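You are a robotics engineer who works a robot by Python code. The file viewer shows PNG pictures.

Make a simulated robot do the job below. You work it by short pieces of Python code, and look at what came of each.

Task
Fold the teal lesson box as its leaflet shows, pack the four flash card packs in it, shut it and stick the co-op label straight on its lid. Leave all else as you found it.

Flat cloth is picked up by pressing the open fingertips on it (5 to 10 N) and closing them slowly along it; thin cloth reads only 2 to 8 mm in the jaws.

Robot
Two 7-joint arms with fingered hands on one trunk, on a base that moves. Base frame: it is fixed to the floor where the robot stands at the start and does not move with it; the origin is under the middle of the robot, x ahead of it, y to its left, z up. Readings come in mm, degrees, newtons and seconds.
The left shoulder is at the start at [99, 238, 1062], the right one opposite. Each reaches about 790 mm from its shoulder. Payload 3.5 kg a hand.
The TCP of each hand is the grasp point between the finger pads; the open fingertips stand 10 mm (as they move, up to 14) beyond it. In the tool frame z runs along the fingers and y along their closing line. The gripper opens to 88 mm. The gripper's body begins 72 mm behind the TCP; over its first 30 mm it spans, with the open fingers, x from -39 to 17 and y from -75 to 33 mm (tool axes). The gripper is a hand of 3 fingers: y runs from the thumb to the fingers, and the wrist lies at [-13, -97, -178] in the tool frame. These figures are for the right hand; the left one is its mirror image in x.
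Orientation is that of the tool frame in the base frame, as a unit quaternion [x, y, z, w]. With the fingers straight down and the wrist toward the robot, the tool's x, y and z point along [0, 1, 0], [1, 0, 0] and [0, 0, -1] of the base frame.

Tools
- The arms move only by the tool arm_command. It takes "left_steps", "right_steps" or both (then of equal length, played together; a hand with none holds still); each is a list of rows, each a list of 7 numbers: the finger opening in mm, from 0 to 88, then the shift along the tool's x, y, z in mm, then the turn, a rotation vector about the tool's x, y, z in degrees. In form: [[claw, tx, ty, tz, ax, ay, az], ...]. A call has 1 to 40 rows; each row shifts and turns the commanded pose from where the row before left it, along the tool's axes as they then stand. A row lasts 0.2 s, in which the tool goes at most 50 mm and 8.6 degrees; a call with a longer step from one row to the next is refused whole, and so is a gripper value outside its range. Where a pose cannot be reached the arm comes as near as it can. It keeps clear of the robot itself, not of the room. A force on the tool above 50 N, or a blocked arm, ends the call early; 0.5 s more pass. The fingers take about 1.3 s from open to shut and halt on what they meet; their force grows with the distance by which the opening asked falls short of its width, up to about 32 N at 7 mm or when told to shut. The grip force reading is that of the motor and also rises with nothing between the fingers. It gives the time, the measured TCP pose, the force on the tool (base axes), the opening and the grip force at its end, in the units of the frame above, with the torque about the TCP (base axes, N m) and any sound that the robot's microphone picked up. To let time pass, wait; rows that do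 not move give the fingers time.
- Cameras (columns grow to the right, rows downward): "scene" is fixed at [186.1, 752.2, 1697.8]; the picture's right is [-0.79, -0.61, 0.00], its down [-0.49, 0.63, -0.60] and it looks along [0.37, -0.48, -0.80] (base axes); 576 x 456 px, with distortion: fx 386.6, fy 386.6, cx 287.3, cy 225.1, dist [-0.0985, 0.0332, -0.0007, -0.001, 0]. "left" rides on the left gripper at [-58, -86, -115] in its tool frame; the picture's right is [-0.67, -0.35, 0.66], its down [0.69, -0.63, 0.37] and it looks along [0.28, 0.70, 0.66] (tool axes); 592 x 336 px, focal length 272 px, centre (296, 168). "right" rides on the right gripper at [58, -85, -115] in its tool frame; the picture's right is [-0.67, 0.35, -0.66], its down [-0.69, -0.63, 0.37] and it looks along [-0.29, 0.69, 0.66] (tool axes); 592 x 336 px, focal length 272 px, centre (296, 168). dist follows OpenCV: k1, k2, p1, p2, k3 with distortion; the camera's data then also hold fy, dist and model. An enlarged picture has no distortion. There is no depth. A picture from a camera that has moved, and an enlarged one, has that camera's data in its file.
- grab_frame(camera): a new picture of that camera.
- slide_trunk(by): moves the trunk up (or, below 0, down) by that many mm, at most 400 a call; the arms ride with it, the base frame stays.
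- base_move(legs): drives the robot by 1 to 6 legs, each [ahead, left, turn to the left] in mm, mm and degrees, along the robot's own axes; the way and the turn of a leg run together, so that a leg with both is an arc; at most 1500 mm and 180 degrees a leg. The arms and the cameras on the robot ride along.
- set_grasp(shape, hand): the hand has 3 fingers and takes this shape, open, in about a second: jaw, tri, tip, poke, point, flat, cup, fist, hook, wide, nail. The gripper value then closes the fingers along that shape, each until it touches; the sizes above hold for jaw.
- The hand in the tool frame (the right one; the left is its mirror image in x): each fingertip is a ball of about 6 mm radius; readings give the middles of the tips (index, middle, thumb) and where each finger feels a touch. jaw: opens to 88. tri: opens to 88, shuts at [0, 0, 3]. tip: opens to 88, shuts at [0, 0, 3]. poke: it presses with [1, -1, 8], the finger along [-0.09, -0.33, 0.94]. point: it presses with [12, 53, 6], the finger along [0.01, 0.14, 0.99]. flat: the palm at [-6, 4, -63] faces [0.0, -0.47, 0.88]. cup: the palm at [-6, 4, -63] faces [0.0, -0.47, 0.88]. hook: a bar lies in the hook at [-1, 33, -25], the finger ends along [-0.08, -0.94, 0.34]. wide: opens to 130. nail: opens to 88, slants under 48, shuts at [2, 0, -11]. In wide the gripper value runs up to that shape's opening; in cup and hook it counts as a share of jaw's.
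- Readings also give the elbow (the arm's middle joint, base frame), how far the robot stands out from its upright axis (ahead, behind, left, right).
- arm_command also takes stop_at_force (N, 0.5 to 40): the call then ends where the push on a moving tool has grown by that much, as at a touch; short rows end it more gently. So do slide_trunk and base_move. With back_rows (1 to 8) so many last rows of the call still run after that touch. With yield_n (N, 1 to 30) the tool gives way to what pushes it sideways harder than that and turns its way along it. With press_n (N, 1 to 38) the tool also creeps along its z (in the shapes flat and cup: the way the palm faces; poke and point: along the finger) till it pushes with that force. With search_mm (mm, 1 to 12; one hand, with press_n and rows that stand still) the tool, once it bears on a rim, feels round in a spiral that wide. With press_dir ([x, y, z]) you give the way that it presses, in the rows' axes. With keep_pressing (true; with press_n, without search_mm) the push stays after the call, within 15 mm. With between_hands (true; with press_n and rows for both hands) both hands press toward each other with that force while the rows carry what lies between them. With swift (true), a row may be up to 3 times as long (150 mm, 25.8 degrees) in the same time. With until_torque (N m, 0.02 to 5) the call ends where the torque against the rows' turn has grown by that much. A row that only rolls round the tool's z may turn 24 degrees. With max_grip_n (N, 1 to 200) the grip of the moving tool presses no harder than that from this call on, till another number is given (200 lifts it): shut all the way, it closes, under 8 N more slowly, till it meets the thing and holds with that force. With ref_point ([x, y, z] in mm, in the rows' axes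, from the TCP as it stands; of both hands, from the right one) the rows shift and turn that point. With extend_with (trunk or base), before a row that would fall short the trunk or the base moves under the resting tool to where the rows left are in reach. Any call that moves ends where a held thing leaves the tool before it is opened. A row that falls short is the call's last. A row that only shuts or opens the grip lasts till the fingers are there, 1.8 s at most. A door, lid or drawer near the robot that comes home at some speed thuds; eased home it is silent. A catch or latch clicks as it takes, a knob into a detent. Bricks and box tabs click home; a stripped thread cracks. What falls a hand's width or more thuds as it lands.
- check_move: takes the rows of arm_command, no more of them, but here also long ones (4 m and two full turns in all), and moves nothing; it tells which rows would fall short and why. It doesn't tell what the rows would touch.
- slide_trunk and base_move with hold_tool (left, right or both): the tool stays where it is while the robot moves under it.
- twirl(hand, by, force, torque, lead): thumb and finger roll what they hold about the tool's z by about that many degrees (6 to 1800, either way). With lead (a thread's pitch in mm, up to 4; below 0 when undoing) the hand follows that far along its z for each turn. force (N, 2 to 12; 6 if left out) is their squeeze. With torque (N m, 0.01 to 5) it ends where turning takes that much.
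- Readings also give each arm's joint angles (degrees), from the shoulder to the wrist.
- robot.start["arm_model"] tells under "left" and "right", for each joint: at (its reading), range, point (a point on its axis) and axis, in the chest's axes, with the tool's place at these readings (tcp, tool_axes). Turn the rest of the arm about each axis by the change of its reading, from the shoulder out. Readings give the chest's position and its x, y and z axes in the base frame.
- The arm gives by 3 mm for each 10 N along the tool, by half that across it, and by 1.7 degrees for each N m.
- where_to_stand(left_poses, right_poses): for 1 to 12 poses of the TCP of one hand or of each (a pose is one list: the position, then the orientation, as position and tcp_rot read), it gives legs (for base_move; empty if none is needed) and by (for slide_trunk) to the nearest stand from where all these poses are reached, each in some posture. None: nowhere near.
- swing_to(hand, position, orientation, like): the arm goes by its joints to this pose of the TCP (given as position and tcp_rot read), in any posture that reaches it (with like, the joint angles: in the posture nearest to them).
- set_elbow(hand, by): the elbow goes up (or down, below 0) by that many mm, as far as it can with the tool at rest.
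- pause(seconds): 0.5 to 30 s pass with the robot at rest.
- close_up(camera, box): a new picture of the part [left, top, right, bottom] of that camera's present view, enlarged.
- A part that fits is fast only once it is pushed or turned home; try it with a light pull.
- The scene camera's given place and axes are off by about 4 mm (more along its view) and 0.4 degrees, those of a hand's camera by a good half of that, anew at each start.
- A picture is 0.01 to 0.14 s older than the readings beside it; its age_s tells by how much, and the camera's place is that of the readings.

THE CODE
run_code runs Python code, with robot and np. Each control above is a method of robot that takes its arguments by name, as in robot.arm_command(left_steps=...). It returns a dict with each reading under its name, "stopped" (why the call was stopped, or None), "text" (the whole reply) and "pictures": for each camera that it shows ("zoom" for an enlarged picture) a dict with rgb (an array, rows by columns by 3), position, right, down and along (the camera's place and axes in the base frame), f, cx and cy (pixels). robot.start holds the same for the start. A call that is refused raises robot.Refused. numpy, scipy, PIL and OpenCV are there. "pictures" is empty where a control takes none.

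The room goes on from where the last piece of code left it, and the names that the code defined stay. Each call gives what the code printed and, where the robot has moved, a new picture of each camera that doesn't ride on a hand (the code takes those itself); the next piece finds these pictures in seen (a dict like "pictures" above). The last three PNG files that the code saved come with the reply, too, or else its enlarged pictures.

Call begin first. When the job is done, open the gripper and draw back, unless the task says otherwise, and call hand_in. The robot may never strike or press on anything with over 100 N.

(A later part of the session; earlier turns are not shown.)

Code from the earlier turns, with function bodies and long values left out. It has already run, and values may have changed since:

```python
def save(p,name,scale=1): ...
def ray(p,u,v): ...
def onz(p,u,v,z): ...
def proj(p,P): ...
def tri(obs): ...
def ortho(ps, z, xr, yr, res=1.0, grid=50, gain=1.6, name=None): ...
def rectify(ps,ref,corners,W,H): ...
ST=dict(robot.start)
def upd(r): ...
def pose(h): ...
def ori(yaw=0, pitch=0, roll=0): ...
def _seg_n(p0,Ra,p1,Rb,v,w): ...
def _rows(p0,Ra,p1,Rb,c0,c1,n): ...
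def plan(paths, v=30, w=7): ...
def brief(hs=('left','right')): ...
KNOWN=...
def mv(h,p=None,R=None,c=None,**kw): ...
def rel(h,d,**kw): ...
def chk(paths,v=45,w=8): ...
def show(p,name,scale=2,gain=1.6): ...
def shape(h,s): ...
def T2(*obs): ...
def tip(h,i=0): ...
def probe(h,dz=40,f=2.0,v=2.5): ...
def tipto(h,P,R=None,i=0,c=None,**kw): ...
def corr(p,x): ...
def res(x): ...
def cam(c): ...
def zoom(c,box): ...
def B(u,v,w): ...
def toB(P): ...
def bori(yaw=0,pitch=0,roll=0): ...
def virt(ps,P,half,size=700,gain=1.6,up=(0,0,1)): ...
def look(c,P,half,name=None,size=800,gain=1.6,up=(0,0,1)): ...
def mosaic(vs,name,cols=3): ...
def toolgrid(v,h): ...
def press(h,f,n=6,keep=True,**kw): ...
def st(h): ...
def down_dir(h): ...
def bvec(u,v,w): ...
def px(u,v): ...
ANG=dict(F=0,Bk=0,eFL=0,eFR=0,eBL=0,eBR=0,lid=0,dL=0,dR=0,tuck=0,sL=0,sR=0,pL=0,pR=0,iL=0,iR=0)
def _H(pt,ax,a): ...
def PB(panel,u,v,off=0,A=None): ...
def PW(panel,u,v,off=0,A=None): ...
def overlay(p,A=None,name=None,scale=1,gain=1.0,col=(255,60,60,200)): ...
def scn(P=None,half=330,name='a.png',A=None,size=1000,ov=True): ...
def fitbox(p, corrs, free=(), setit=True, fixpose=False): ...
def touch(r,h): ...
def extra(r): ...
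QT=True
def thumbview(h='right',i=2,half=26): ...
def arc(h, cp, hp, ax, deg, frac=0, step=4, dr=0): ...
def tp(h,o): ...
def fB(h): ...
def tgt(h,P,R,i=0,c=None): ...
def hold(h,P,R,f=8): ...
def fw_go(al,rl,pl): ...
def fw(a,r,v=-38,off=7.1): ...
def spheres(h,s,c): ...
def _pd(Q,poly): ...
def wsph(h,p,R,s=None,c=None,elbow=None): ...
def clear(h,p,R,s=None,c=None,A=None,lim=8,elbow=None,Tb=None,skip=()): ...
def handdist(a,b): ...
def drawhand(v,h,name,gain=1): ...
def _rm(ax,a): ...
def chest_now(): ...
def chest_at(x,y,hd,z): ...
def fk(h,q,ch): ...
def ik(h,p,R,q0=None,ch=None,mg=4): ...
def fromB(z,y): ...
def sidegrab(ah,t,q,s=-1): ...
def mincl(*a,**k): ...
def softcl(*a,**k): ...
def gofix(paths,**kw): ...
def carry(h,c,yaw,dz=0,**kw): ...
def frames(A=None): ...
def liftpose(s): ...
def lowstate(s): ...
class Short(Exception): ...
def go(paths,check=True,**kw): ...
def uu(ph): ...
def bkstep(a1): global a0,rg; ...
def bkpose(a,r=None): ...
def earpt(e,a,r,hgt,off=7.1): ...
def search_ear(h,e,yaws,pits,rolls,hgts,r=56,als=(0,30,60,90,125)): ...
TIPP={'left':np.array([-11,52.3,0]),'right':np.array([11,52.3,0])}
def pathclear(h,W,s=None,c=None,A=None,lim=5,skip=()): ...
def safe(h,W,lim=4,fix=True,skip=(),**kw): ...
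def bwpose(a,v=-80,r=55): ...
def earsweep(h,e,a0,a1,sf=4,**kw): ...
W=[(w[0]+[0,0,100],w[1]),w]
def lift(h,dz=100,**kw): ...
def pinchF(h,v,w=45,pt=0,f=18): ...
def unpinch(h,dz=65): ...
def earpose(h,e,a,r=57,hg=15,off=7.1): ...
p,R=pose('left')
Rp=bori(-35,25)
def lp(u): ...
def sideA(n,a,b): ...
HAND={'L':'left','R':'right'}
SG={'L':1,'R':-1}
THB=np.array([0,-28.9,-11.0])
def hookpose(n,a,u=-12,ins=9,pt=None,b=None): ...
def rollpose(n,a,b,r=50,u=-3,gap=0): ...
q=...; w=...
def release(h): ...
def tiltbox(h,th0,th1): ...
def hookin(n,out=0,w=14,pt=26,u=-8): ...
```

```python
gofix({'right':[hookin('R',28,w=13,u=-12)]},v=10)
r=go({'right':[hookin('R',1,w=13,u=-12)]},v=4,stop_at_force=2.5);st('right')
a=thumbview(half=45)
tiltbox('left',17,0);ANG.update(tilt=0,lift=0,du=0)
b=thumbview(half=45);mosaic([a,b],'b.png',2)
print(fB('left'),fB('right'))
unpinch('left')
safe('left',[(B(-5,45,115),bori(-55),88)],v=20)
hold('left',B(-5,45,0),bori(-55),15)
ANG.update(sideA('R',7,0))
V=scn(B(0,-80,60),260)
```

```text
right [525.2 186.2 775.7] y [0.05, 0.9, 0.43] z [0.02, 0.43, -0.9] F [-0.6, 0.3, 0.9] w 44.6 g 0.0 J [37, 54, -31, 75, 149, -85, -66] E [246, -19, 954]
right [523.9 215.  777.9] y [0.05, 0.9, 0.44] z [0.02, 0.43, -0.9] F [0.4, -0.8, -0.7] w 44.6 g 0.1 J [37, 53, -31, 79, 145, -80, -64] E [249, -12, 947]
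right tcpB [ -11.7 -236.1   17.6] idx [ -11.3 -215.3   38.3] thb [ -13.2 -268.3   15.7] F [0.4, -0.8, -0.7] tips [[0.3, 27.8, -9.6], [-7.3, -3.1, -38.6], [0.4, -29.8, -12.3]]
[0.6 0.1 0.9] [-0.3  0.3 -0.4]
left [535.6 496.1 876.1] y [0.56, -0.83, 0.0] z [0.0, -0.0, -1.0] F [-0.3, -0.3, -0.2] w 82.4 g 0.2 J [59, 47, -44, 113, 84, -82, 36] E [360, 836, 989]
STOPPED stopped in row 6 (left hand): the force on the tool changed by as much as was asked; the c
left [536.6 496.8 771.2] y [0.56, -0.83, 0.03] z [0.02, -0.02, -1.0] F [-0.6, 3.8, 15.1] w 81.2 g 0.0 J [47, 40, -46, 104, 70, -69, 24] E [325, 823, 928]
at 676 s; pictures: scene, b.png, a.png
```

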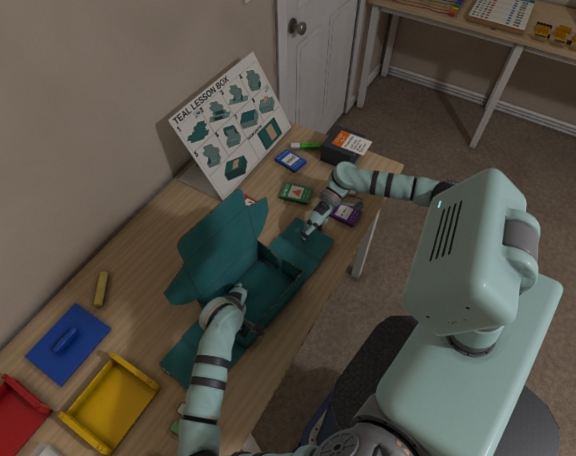

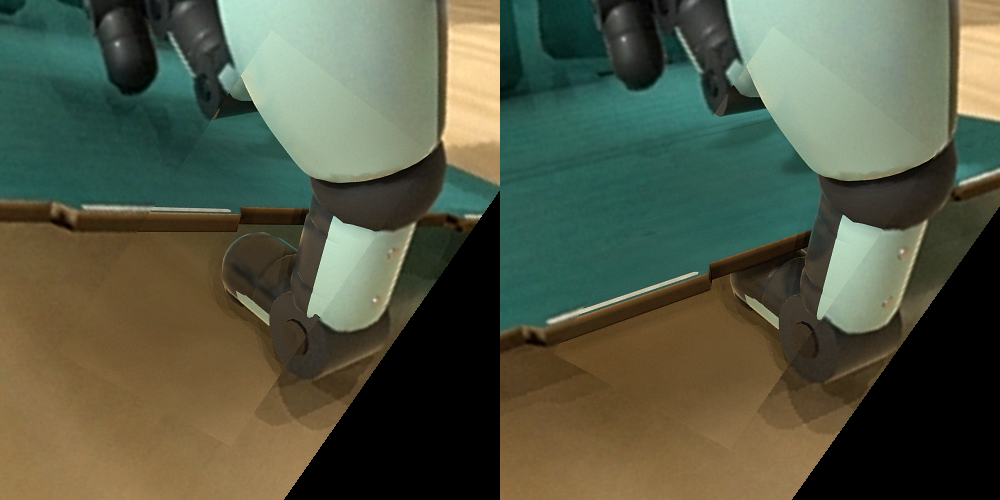

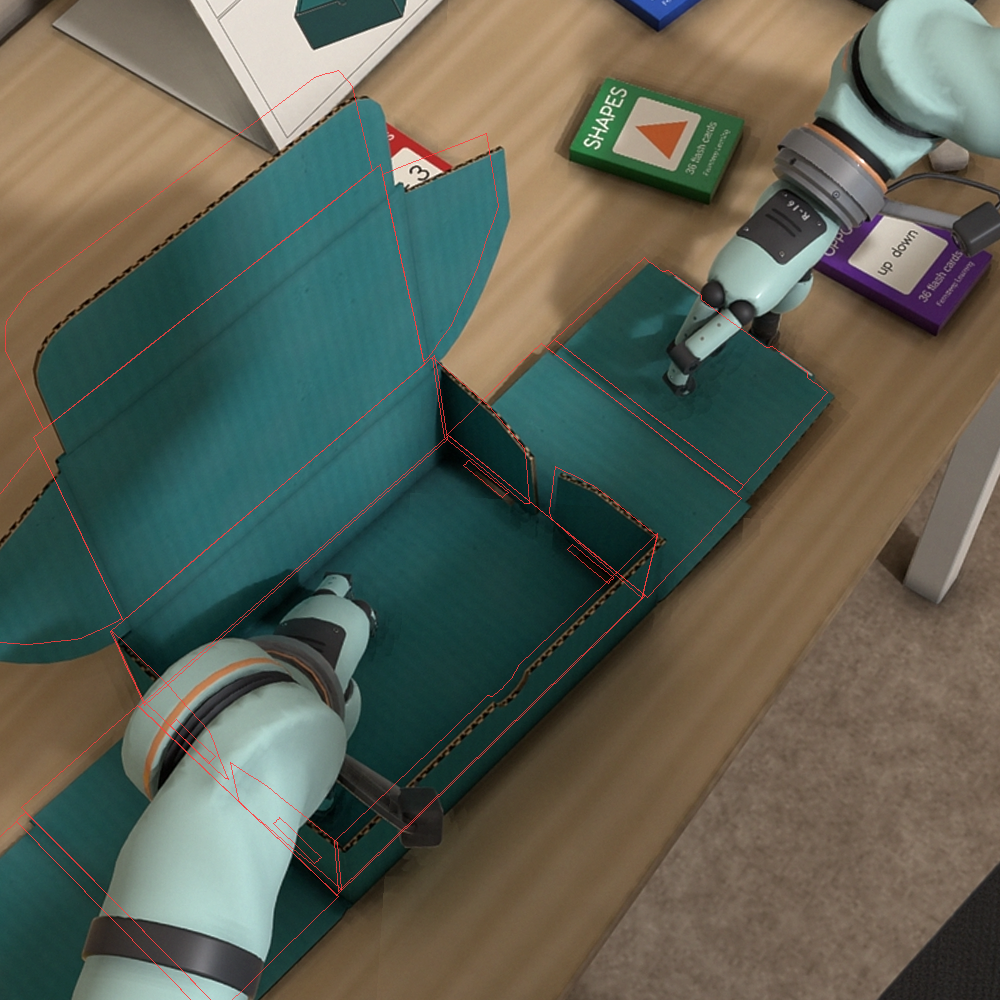

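```python
fitbox(V,[('iR',68.5,-275.3,648,262),('iR',-68.5,-275.3,833,398),('sR',-75.3,-193.8,751,507),('dR',266,-172.6,504,149),('eBR',133.2,-182.8,533,456),('eBR',81.3,-182.8,533,503),('lid',296.1,105.3,55,458),('F',-150.6,-11,526,677),('F',-150.6,11,494,706),('F',-150.6,-113.3,664,541),('Bk',150.9,113.3,116,635),('Bk',150.9,-113.3,440,362),('eFR',-133.2,-182.8,559,472),('sL',75.3,193.8,22,812)],free=('Bk','lid','F','eBR','eFR','sR'))
def hooksweep(n,a0,a1,**kw):
    h=HAND[n];k=max(2,int(abs(a1-a0)/3));r=go({h:[hookpose(n,a,**kw) for a in np.linspace(a0,a1,k+1)[1:]]},v=8,quiet=True,stop_at_force=5);r2=upd(robot.pause(seconds=0.5));print(n,a1,fB(h),touch(r2,h))
    if r['stopped']: raise Short('force stop')
    return touch(r2,h)
vs=[]
for a0_,a1_ in((6,20),(20,40),(40,60),(60,75)):
    t=hooksweep('R',a0_,a1_,ins=10);vs.append(thumbview(half=45))
    if not t: break
mosaic(vs,'b.png',2)
ANG.update(sideA('R',75,22))
V=scn(B(0,-80,60),260)
```

```text
pose [535.8 452.1 760.3] -1.24 {'Bk': np.float64(85.4), 'lid': np.float64(0.2), 'F': np.float64(85.0), 'eBR': np.float64(91.2), 'eFR': np.float64(90.3), 'sR': np.float64(7.1)} res [ 0.6  0.4 -0.4  0.  -2.6 -1.5  0.8 -0.8 -0.6 -1.4  1.7  2.7 -0.1 -0.2 -0.4 -0.9 -0.2 -0.5  0.4  0.6 -0.8  1.   0.  -0.3  0.9  1.   0.6 -0.1]
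R 20 [-0.3 -0.6 -0.7] right_touch: [-, -, [0.5, -24.4, -14.7]]
R 40 [-0.3 -0.2 -1.1] right_touch: [-, -, [-0.1, -23.2, -13.1]]
R 60 [ 0.1 -0.7 -0.3] right_touch: [-, -, [1.2, -23.2, -10.9]]
R 75 [ 0.1 -1.   0.1] right_touch: [-, -, [1.3, -22.9, -10.3]]
at 693 s; pictures: scene, b.png, a.png
```

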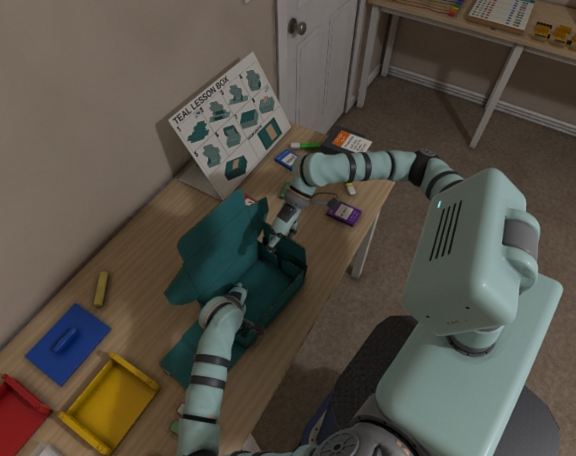

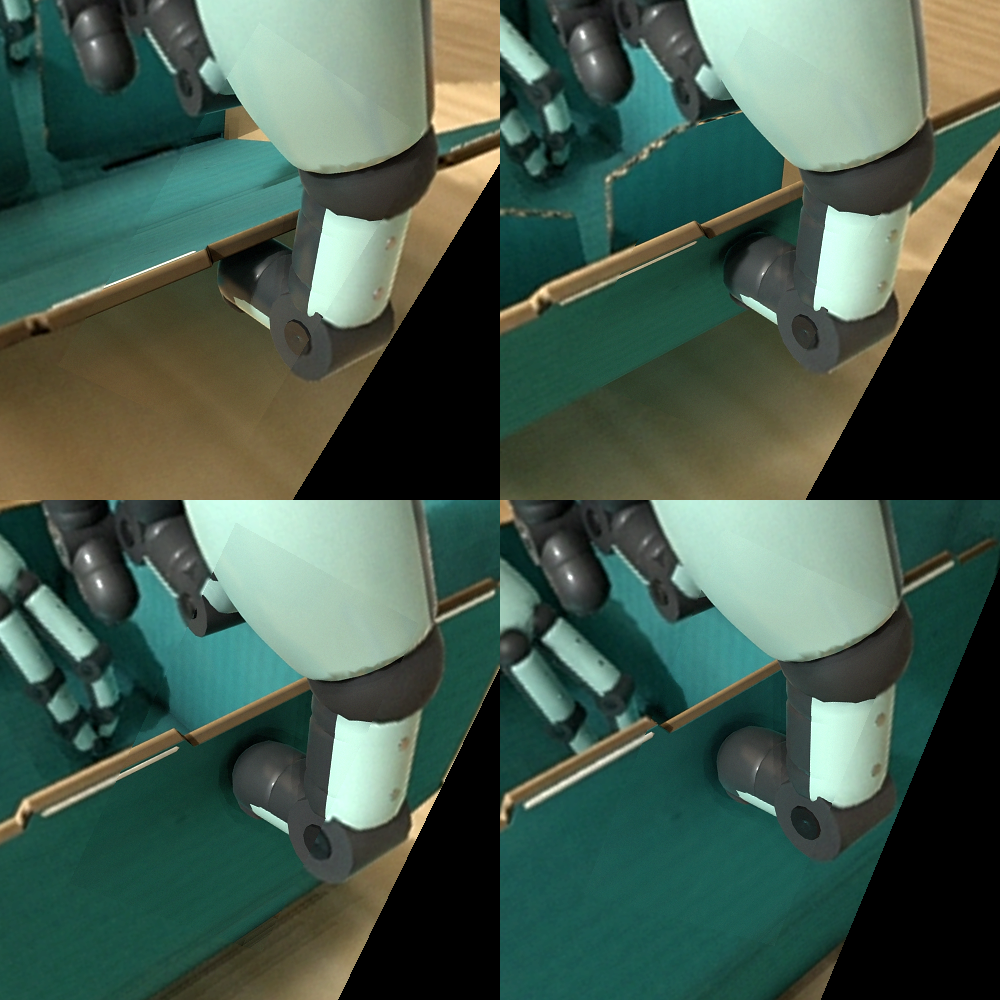

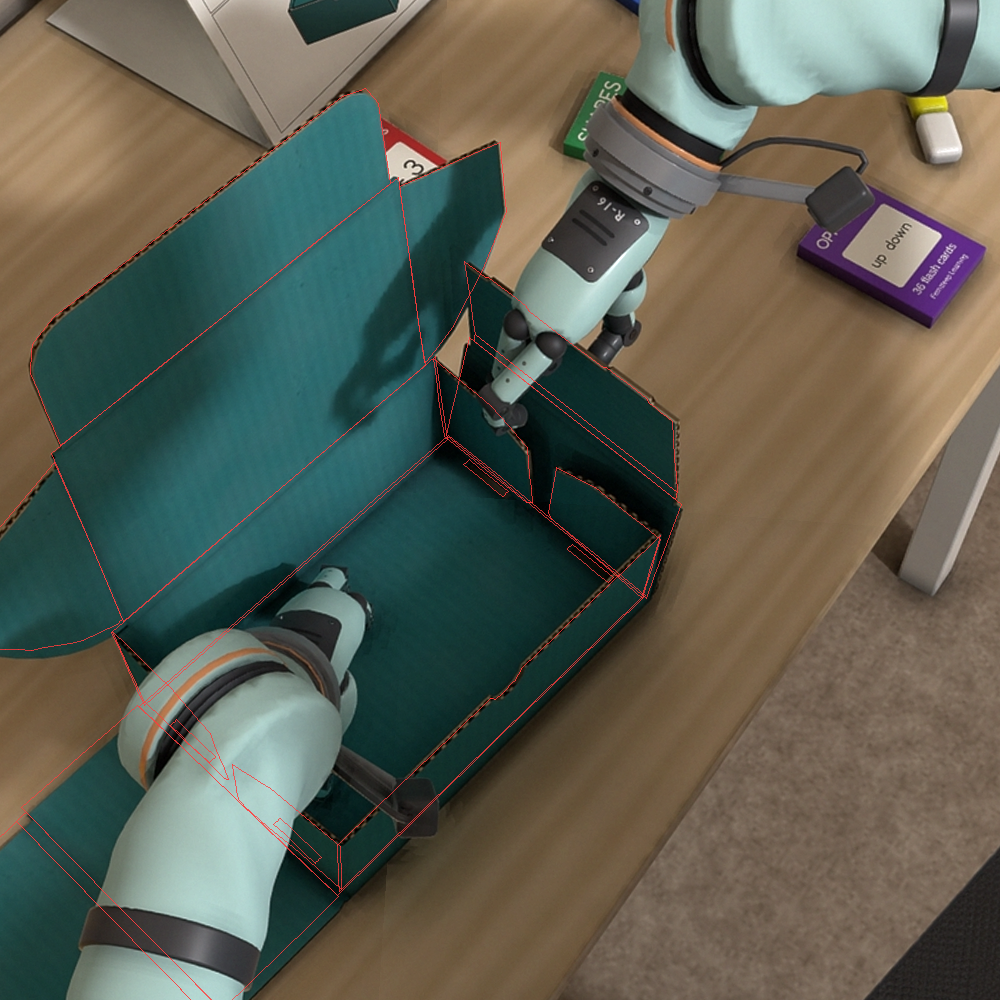

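```python
def hookW(n,ab,ins=12): return [hookpose(n,a,b=b,ins=ins,pt=np.interp(a+b,[0,82,112,150],[26,12,8,4])) for a,b in ab]
up=[(80,22),(85,22),(90,22),(90,30),(90,38),(90,46)]
r=go({'right':hookW('R',up)},v=6,stop_at_force=5);print(fB('right'))
ANG.update(sideA('R',90,46));V=scn(B(0,-80,60),200,name='b.png')
dn=[(88,38),(84,30),(78,22),(70,14),(62,6),(54,0),(46,-4)]
r=go({'right':hookW('R',dn)},v=6,hold=2);print(touch(r,'right'))
ANG.update(sideA('R',56,0));V=scn(B(0,-80,60),200)
```

```text
right [522.9 409.7 887.6] y [0.05, 0.99, 0.1] z [0.0, 0.1, -1.0] F [0.3, -1.8, 2.0] w 44.5 g 0.0 J [69, 45, -52, 100, 112, -72, -10] E [366, 58, 1024]
[ 0.3 -1.8  2. ]
right [520.2 256.7 857.2] y [0.06, 0.94, 0.33] z [0.02, 0.32, -0.95] F [-0.6, -0.1, 0.7] w 45.0 g 0.2 J [44, 59, -34, 96, 136, -74, -44] E [268, -26, 989]
None
at 708 s; pictures: scene, b.png, a.png
```

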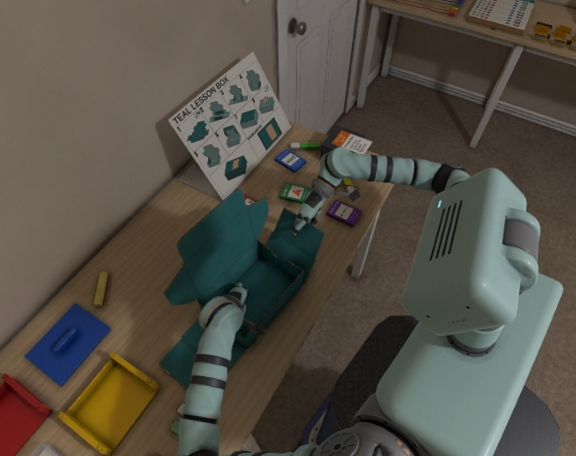

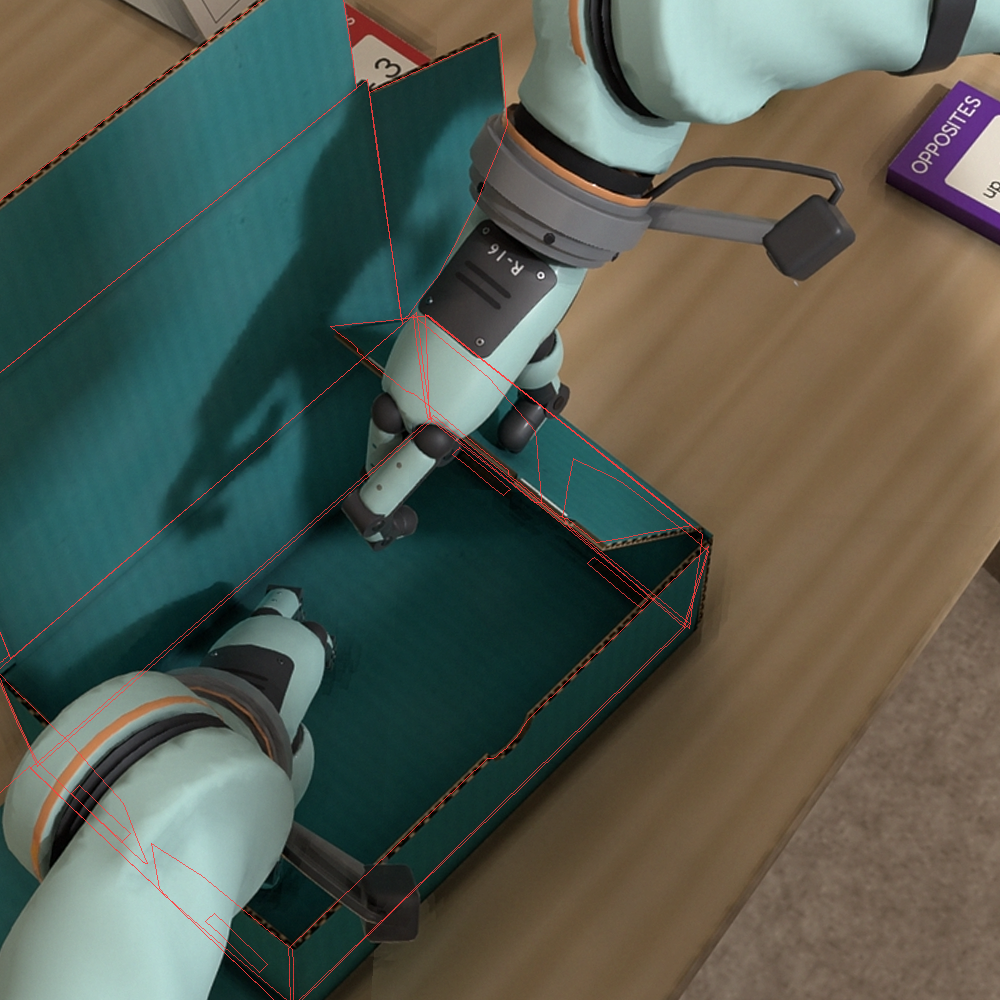

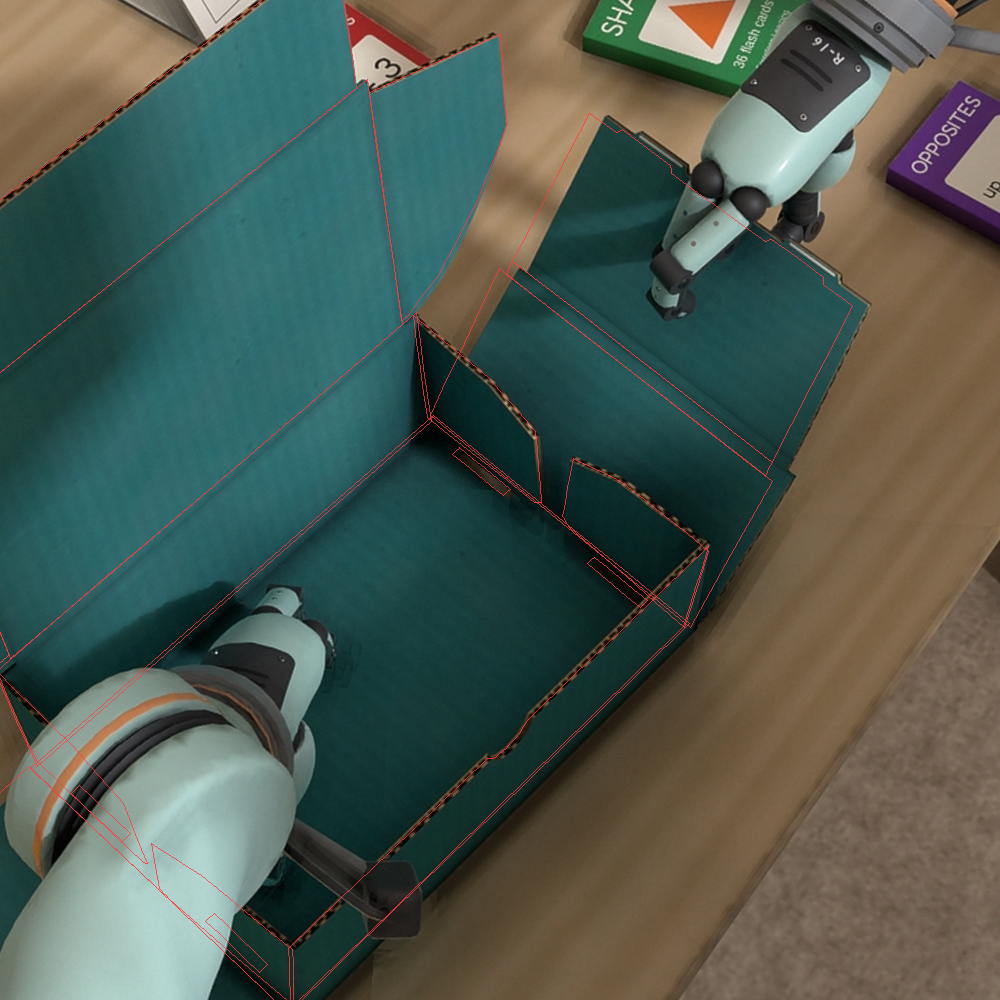

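```python
ANG.update(sideA('R',49,8))
p,R=pose('right');safe('right',[(p+bvec(0,-14,4),R),(p+bvec(0,-35,40),R),(p+bvec(0,-40,70),R)],v=12,lim=1,fix=False)
shape('right','jaw')
def rollpose(n,a,b,r=None,u=-3,gap=0,off=7.1,pt=None):
    s=SG[n];A=sideA(n,a,b);r=np.interp(b,[0,90,180],[54,52,47]) if r is None else r;f=PB('i'+n,u,s*(200.4+r),-off,A);ft=np.array([s*f[1],f[2]])
    pt=np.interp(a+b,[50,100,135,180,225,270],[38,32,31,24,2,-10]) if pt is None else pt;d=np.array([np.cos(np.radians(pt)),-np.sin(np.radians(pt))])
    L=min((122.7+gap+np.interp(b,[30,55,85],[45,15,0])-ft[0])/d[0],100) if a>85 else 100
    mid=ft+d*L/2;R=bori(-s*90,pt)
    return (B(u,s*mid[0],mid[1])-R.apply([s*1.5,0,2.5]),R,float(np.clip(L-12,0,88)))
AB=[(49,8),(55,14),(62,20),(70,24),(78,27),(85,29),(90,30)]+[(90,b) for b in range(36,181,6)]
q=None
for a,b in AB[::3]:
    w=rollpose('R',a,b);q,er,E=ik('right',*w[:2],q);print(a,b,round(w[2]),clear('right',*w[:2],'jaw',w[2],sideA('R',a,b),lim=2,elbow=E,skip=('idxT','midT','thbT')),np.round(q),round(er,1))
w=rollpose('R',49,8,off=22)
print(pathclear('right',[(w[0]+bvec(0,-45,25),w[1]),(w[0]+bvec(0,-25,0),w[1]),w],lim=8), toB(w[0]+w[1].apply([-13,-97,-178])),w[0]+w[1].apply([-13,-97,-178]))
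```

```text
Traceback (most recent call last):
  File "code86", line 3, in <module>
    p,R=pose('right');safe('right',[(p+bvec(0,-14,4),R),(p+bvec(0,-35,40),R),(p+bvec(0,-40,70),R)],v=12,lim=1,fix=False)
                      ~~~~^^^^^^^^^^^^^^^^^^^^^^^^^^^^^^^^^^^^^^^^^^^^^^^^^^^^^^^^^^^^^^^^^^^^^^^^^^^^^^^^^^^^^^^^^^^^^^
  File "code66", line 14, in safe
    if c: raise Short('clearance '+str(c))
          ^^^^^^^^^^^^^^^^^^^^^^^^^^^^^^^^
Short: clearance [(-6.6, 'midD', 'iR'), (-6.6, 'midM', 'iR')]
at 708 s; pictures: none, as the robot has not moved
```

```python
p,R=pose('right');safe('right',[(p+bvec(0,-13,10),R),(p+bvec(0,-24,36),R),(p+bvec(0,-30,70),R)],v=12,lim=1,fix=False)
shape('right','jaw')
def rollpose(n,a,b,r=None,u=-3,gap=0,off=7.1,pt=None):
    s=SG[n];A=sideA(n,a,b);r=np.interp(b,[0,90,180],[54,52,47]) if r is None else r;f=PB('i'+n,u,s*(200.4+r),-off,A);ft=np.array([s*f[1],f[2]])
    pt=np.interp(a+b,[50,100,135,180,225,270],[38,32,31,24,2,-10]) if pt is None else pt;d=np.array([np.cos(np.radians(pt)),-np.sin(np.radians(pt))])
    L=min((122.7+gap+np.interp(b,[30,55,85],[45,15,0])-ft[0])/d[0],100) if a>85 else 100
    mid=ft+d*L/2;R=bori(-s*90,pt)
    return (B(u,s*mid[0],mid[1])-R.apply([s*1.5,0,2.5]),R,float(np.clip(L-12,0,88)))
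AB=[(49,8),(55,14),(62,20),(70,24),(78,27),(85,29),(90,30)]+[(90,b) for b in range(36,181,6)]
q=None
for a,b in AB[::3]:
    w=rollpose('R',a,b);q,er,E=ik('right',*w[:2],q);print(a,b,round(w[2]),clear('right',*w[:2],'jaw',w[2],sideA('R',a,b),lim=2,elbow=E,skip=('idxT','midT','thbT')),np.round(q),round(er,1))
w=rollpose('R',49,8,off=22)
W=[(w[0]+bvec(0,-40,75),w[1]),(w[0]+bvec(0,-28,10),w[1]),w]
print(pathclear('right',W,lim=8), W[1][0]+w[1].apply([-13,-97,-178]),W[1][0]+w[1].apply([0,-50,2]),W[1][0]+w[1].apply([62,-96,-126]))
print(chk({'right':W}))
```

```text
Traceback (most recent call last):
  File "code87", line 2, in <module>
    p,R=pose('right');safe('right',[(p+bvec(0,-13,10),R),(p+bvec(0,-24,36),R),(p+bvec(0,-30,70),R)],v=12,lim=1,fix=False)
                      ~~~~^^^^^^^^^^^^^^^^^^^^^^^^^^^^^^^^^^^^^^^^^^^^^^^^^^^^^^^^^^^^^^^^^^^^^^^^^^^^^^^^^^^^^^^^^^^^^^^
  File "code66", line 14, in safe
    if c: raise Short('clearance '+str(c))
          ^^^^^^^^^^^^^^^^^^^^^^^^^^^^^^^^
Short: clearance [(-5.6, 'midD', 'iR'), (-5.6, 'midM', 'iR')]
at 708 s; pictures: none, as the robot has not moved
```

```python
p,R=pose('right');print(clear('right',p,R,lim=12));safe('right',[(p+bvec(0,0,25),R),(p+bvec(0,-15,70),R)],v=12,lim=-1,fix=False)
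shape('right','jaw')
def rollpose(n,a,b,r=None,u=-3,gap=0,off=7.1,pt=None):
    s=SG[n];A=sideA(n,a,b);r=np.interp(b,[0,90,180],[54,52,47]) if r is None else r;f=PB('i'+n,u,s*(200.4+r),-off,A);ft=np.array([s*f[1],f[2]])
    pt=np.interp(a+b,[50,100,135,180,225,270],[38,32,31,24,2,-10]) if pt is None else pt;d=np.array([np.cos(np.radians(pt)),-np.sin(np.radians(pt))])
    L=min((122.7+gap+np.interp(b,[30,55,85],[45,15,0])-ft[0])/d[0],100) if a>85 else 100
    mid=ft+d*L/2;R=bori(-s*90,pt)
    return (B(u,s*mid[0],mid[1])-R.apply([s*1.5,0,2.5]),R,float(np.clip(L-12,0,88)))
AB=[(49,8),(55,14),(62,20),(70,24),(78,27),(85,29),(90,30)]+[(90,b) for b in range(36,181,6)]
q=None
for a,b in AB[::3]:
    w=rollpose('R',a,b);q,er,E=ik('right',*w[:2],q);print(a,b,round(w[2]),clear('right',*w[:2],'jaw',w[2],sideA('R',a,b),lim=2,elbow=E,skip=('idxT','midT','thbT')),np.round(q),round(er,1))
w=rollpose('R',49,8,off=22)
W=[(w[0]+bvec(0,-40,75),w[1]),(w[0]+bvec(0,-28,10),w[1]),w]
print(pathclear('right',W,lim=8), W[1][0]+w[1].apply([-13,-97,-178]),W[1][0]+w[1].apply([0,-50,2]),W[1][0]+w[1].apply([62,-96,-126]))
print(chk({'right':W}))
```

```text
[(-3.6, 'midD', 'iR'), (-2.8, 'midM', 'iR'), (-1.7, 'midT', 'iR')]
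right [520.6 242.5 925.3] y [0.06, 0.94, 0.32] z [0.02, 0.32, -0.95] F [0.1, 0.4, 0.0] w 45.0 g 0.0 J [50, 66, -32, 99, 143, -77, -38] E [273, -43, 1032]
right jaw [[5.3, 49.5, 2.0], [-8.6, 43.4, 4.0], [0.5, -49.6, 2.1]] 80.3
49 8 88 [(-3.2, 'midD', 'iR'), (-3.2, 'midM', 'iR'), (1.8, 'idxD', 'iR')] [ 37.  53. -25.  76. 160. -91. -62.] 0.0
70 24 88 [(1.7, 'midD', 'iR')] [ 41.  53. -28.  88. 149. -80. -54.] 0.0
90 30 75 [] [ 45.  49. -32.  92. 139. -72. -48.] 0.0
90 48 67 [] [ 46.  47. -34.  93. 136. -70. -47.] 0.0
90 66 62 [] [ 48.  46. -36.  93. 132. -68. -45.] 0.0
90 84 58 [] [ 49.  45. -39.  92. 128. -67. -43.] 0.0
90 102 55 [] [ 52.  46. -43.  93. 122. -68. -38.] 0.0
90 120 49 [] [ 56.  46. -48.  94. 116. -70. -29.] 0.0
90 138 40 [] [ 61.  45. -53.  94. 111. -73. -22.] 0.0
90 156 28 [] [ 62.  45. -55.  93. 109. -75. -19.] 0.0
90 174 14 [] [ 65.  45. -58.  93. 107. -78. -15.] 0.0
[] [534.1 -20.8 924. ] [524.2 125.7 808.9] [459.8  13.  883.2]
every row is in reach
right fingertips at the last pose, as now bent (base frame): [[522.0, 233.0, 862.0], [536.0, 233.0, 861.0], [525.0, 152.0, 802.0]]
at 714 s; pictures: scene
```

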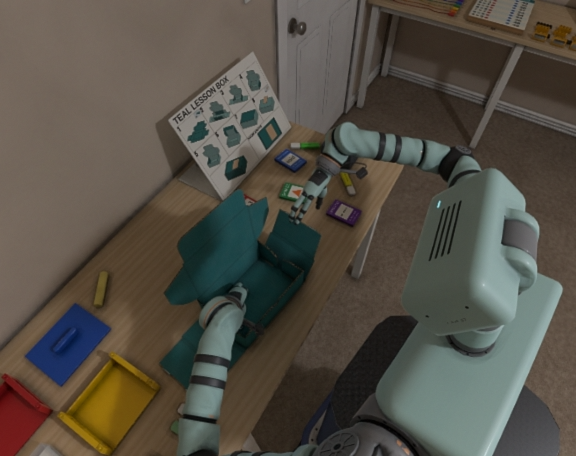

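```python
gofix({'right':W},v=15)
def roll(n,ab,sf=9,**kw):
    h=HAND[n];r=go({h:[rollpose(n,a,b,**kw) for a,b in ab]},v=4,w=4,quiet=True,stop_at_force=sf,max_grip_n=16);r2=upd(robot.pause(seconds=0.6));extra(r2)
    print(ab[-1],fB(h),'w',ST[h+'_gripper_width'],'g',ST[h+'_grasp_force'],touch(r2,h),toB(tip(h,0)),toB(tip(h,2)))
    if r['stopped']: raise Short('force stop')
    ANG.update(sideA(n,*ab[-1]))
roll('R',AB[:7]);roll('R',[(90,b) for b in range(36,91,6)])
V=scn(B(0,-80,60),170);overlay(cam('right'),None,'b.png',2,1.8);overlay(cam('left'),None,'c.png',2,1.8)
```

```text
OFF right [-0.7 -3.   4. ] 0.4
right [526.1 193.5 830.3] y [0.02, 0.8, 0.6] z [0.01, 0.6, -0.8] F [0.2, 0.3, 0.8] w 80.4 g 0.1 J [34, 45, -10, 74, 152, -103, -53] E [247, 10, 921]
(90, 30) [ 0.1 -1.   0.2] w 74.4 g 0.1 right_touch: [-, [-6.0, 46.9, 8.8], -] [ -7.9 -93.5 133.4] [  -3.6 -168.1   88.5]
(90, 90) [ 0.6 -0.7  2. ] w 57.3 g 0.0 right_touch: [-, [-9.4, 34.7, 9.6], [0.5, -30.8, 4.5]] [-10.6 -59.5  93.6] [  -5.5 -124.9   64.4]
at 737 s; pictures: scene, a.png, b.png, c.png
```

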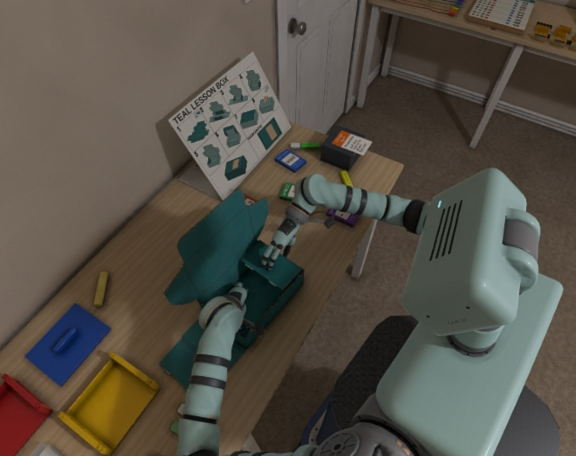

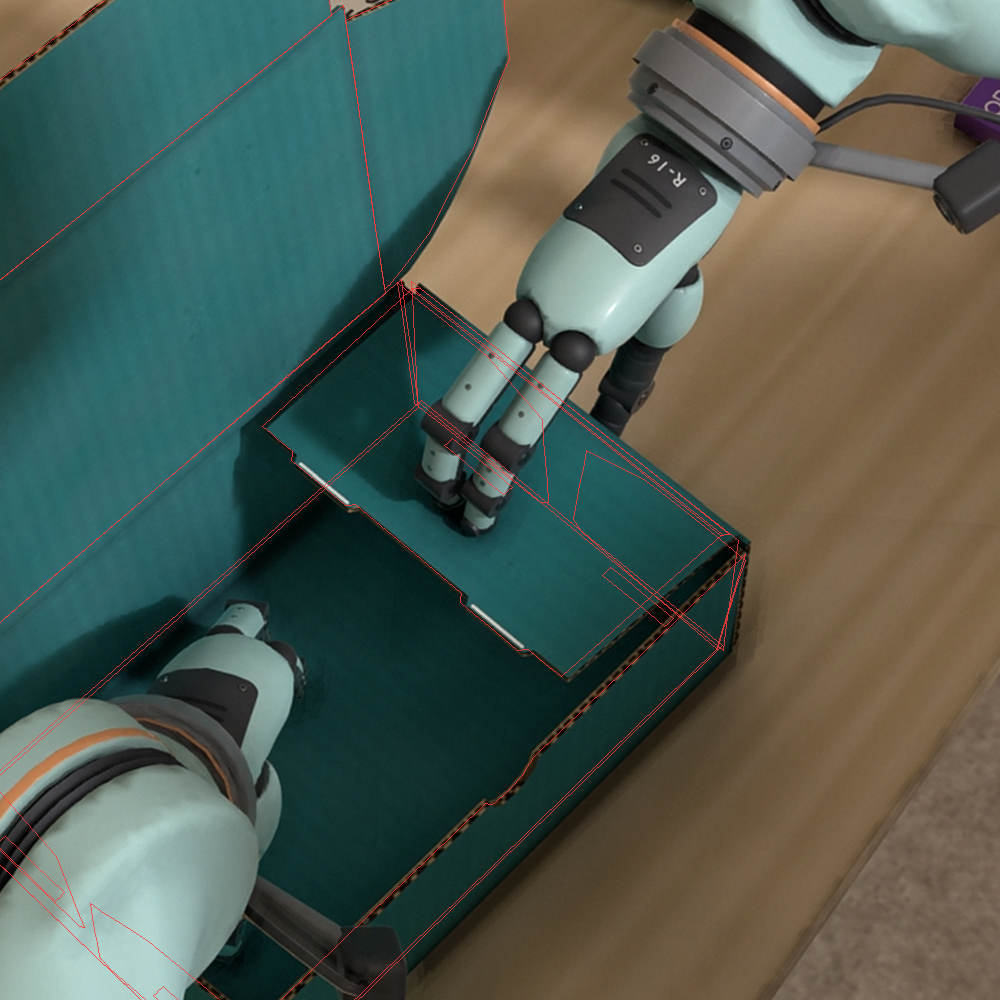

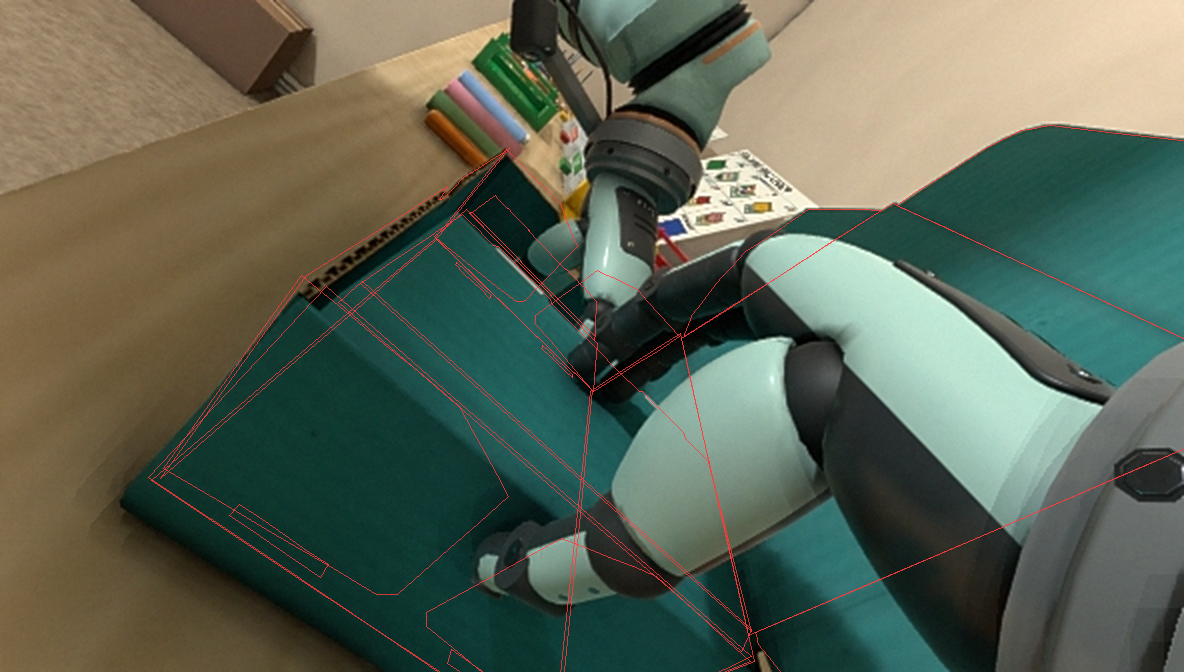

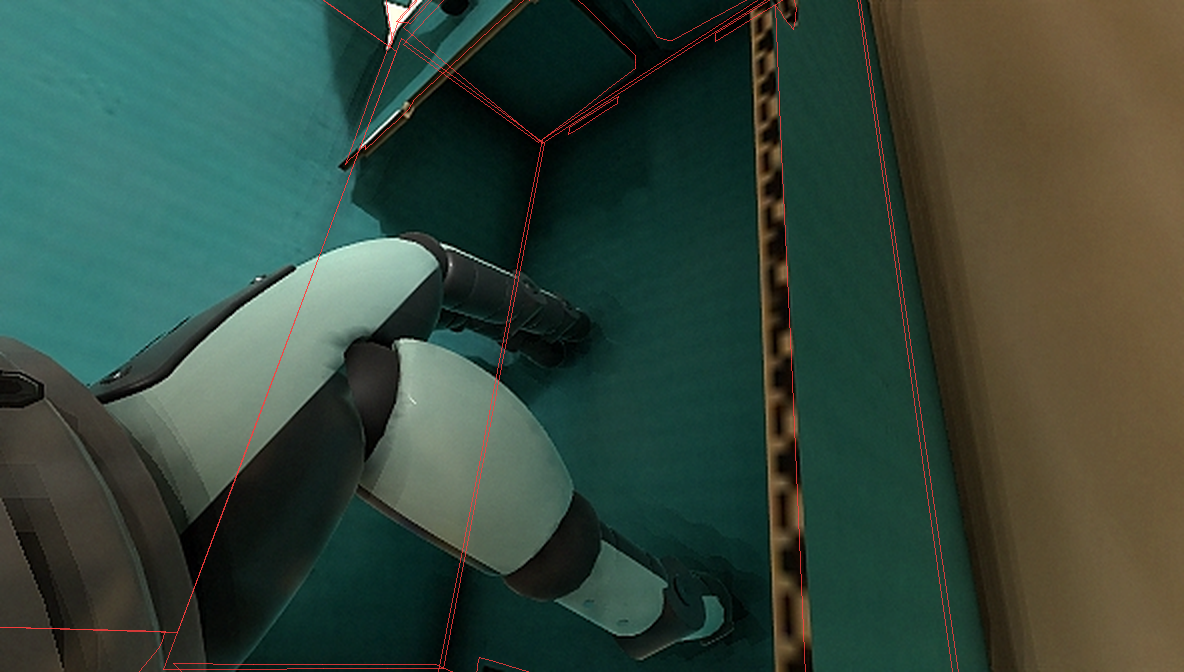

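```python
roll('R',[(90,b) for b in range(96,133,6)],gap=-1);roll('R',[(90,b) for b in range(138,163,6)],gap=-1)
V=scn(B(0,-80,40),130);overlay(cam('left'),None,'c.png',2,1.8)
```

```text
(90, 132) [-0.2 -3.8  3.6] w 38.8 g 1.3 right_touch: [[4.7, 19.9, 7.5], [-10.8, 21.3, 8.8], [1.0, -24.2, 3.4]] [-10.1 -72.3  52.2] [  -4.3 -123.4   50. ]
(90, 162) [-0.2 -5.2  3.6] w 22.6 g 7.5 right_touch: [[5.4, 8.9, 4.3], [-8.8, 8.2, 4.0], [0.3, -15.5, 2.4]] [ -9.3 -90.8  36.8] [  -4.4 -122.1   39.1]
at 746 s; pictures: scene, a.png, c.png
```

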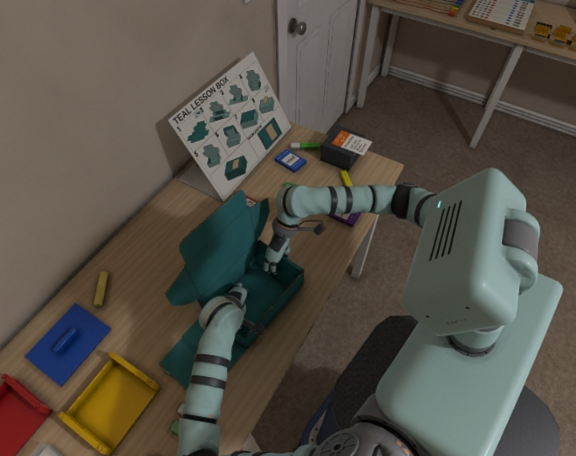

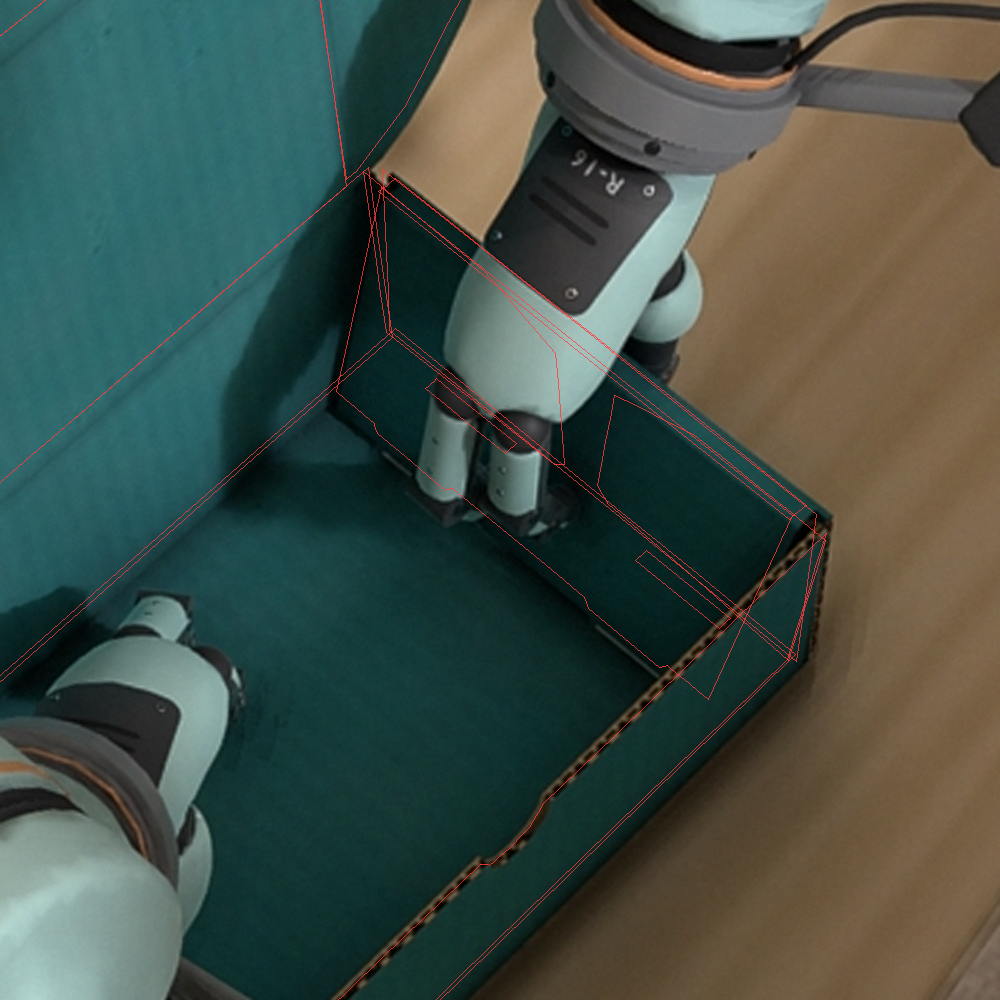

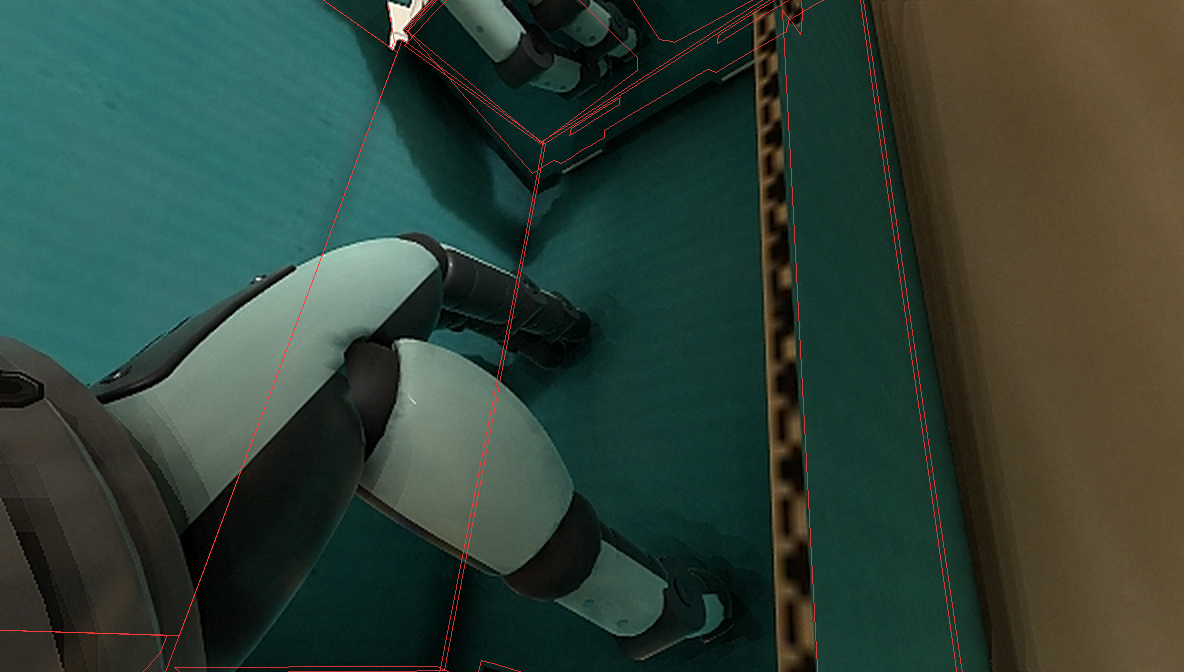

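```python
def extra(r):
    for ln in r['text'].split('\n'):
        k=ln.split(':')[0]
        if 'joints allow a turn' in ln or 'the commanded pose now lies' in ln or 'still pressing' in ln or (QT and '_touch' in k): continue
        if not (':' in ln and any(s in k for s in KNOWN) and len(k)<32): print('  >>',ln)
for b,r_ in ((167,46.5),(172,45),(177,43.5),(181,42.5)):
    roll('R',[(90,b)],gap=-1,r=r_,sf=12)
ANG.update(sideA('R',90,180))
V=scn(B(0,-80,40),130);overlay(cam('left'),None,'c.png',2,1.8)
```

```text
(90, 167) [ 1.2 -1.3  0.6] w 18.8 g 5.4 right_touch: [[3.9, 10.0, 4.9], [-11.1, 10.1, 5.1], [-1.0, -14.1, 2.8]] [ -7.6 -93.1  36.8] [  -2.5 -122.7   39.9]
(90, 172) [2.1 3.3 0.1] w 17.8 g 16.5 right_touch: [[5.0, 10.3, 5.0], [-12.3, 11.6, 7.8], [-1.2, -13.4, 1.5]] [ -9.7 -93.5  35.9] [  -3.6 -122.7   40.8]
(90, 177) [1.  9.  0.8] w 17.3 g 16.0 right_touch: [[4.9, 11.8, 4.4], [-10.7, 13.1, 8.2], [0.0, -12.3, 2.2]] [ -9.1 -95.1  36. ] [  -4.4 -125.2   41.5]
(90, 181) [ 1.9 11.   0.1] w 17.3 g 16.3 right_touch: [[4.9, 11.6, 5.6], [-8.9, 12.8, 7.8], [-0.2, -10.8, 1.6]] [-10.7 -99.8  35.1] [  -5.2 -128.2   41.3]
at 756 s; pictures: scene, a.png, c.png
```

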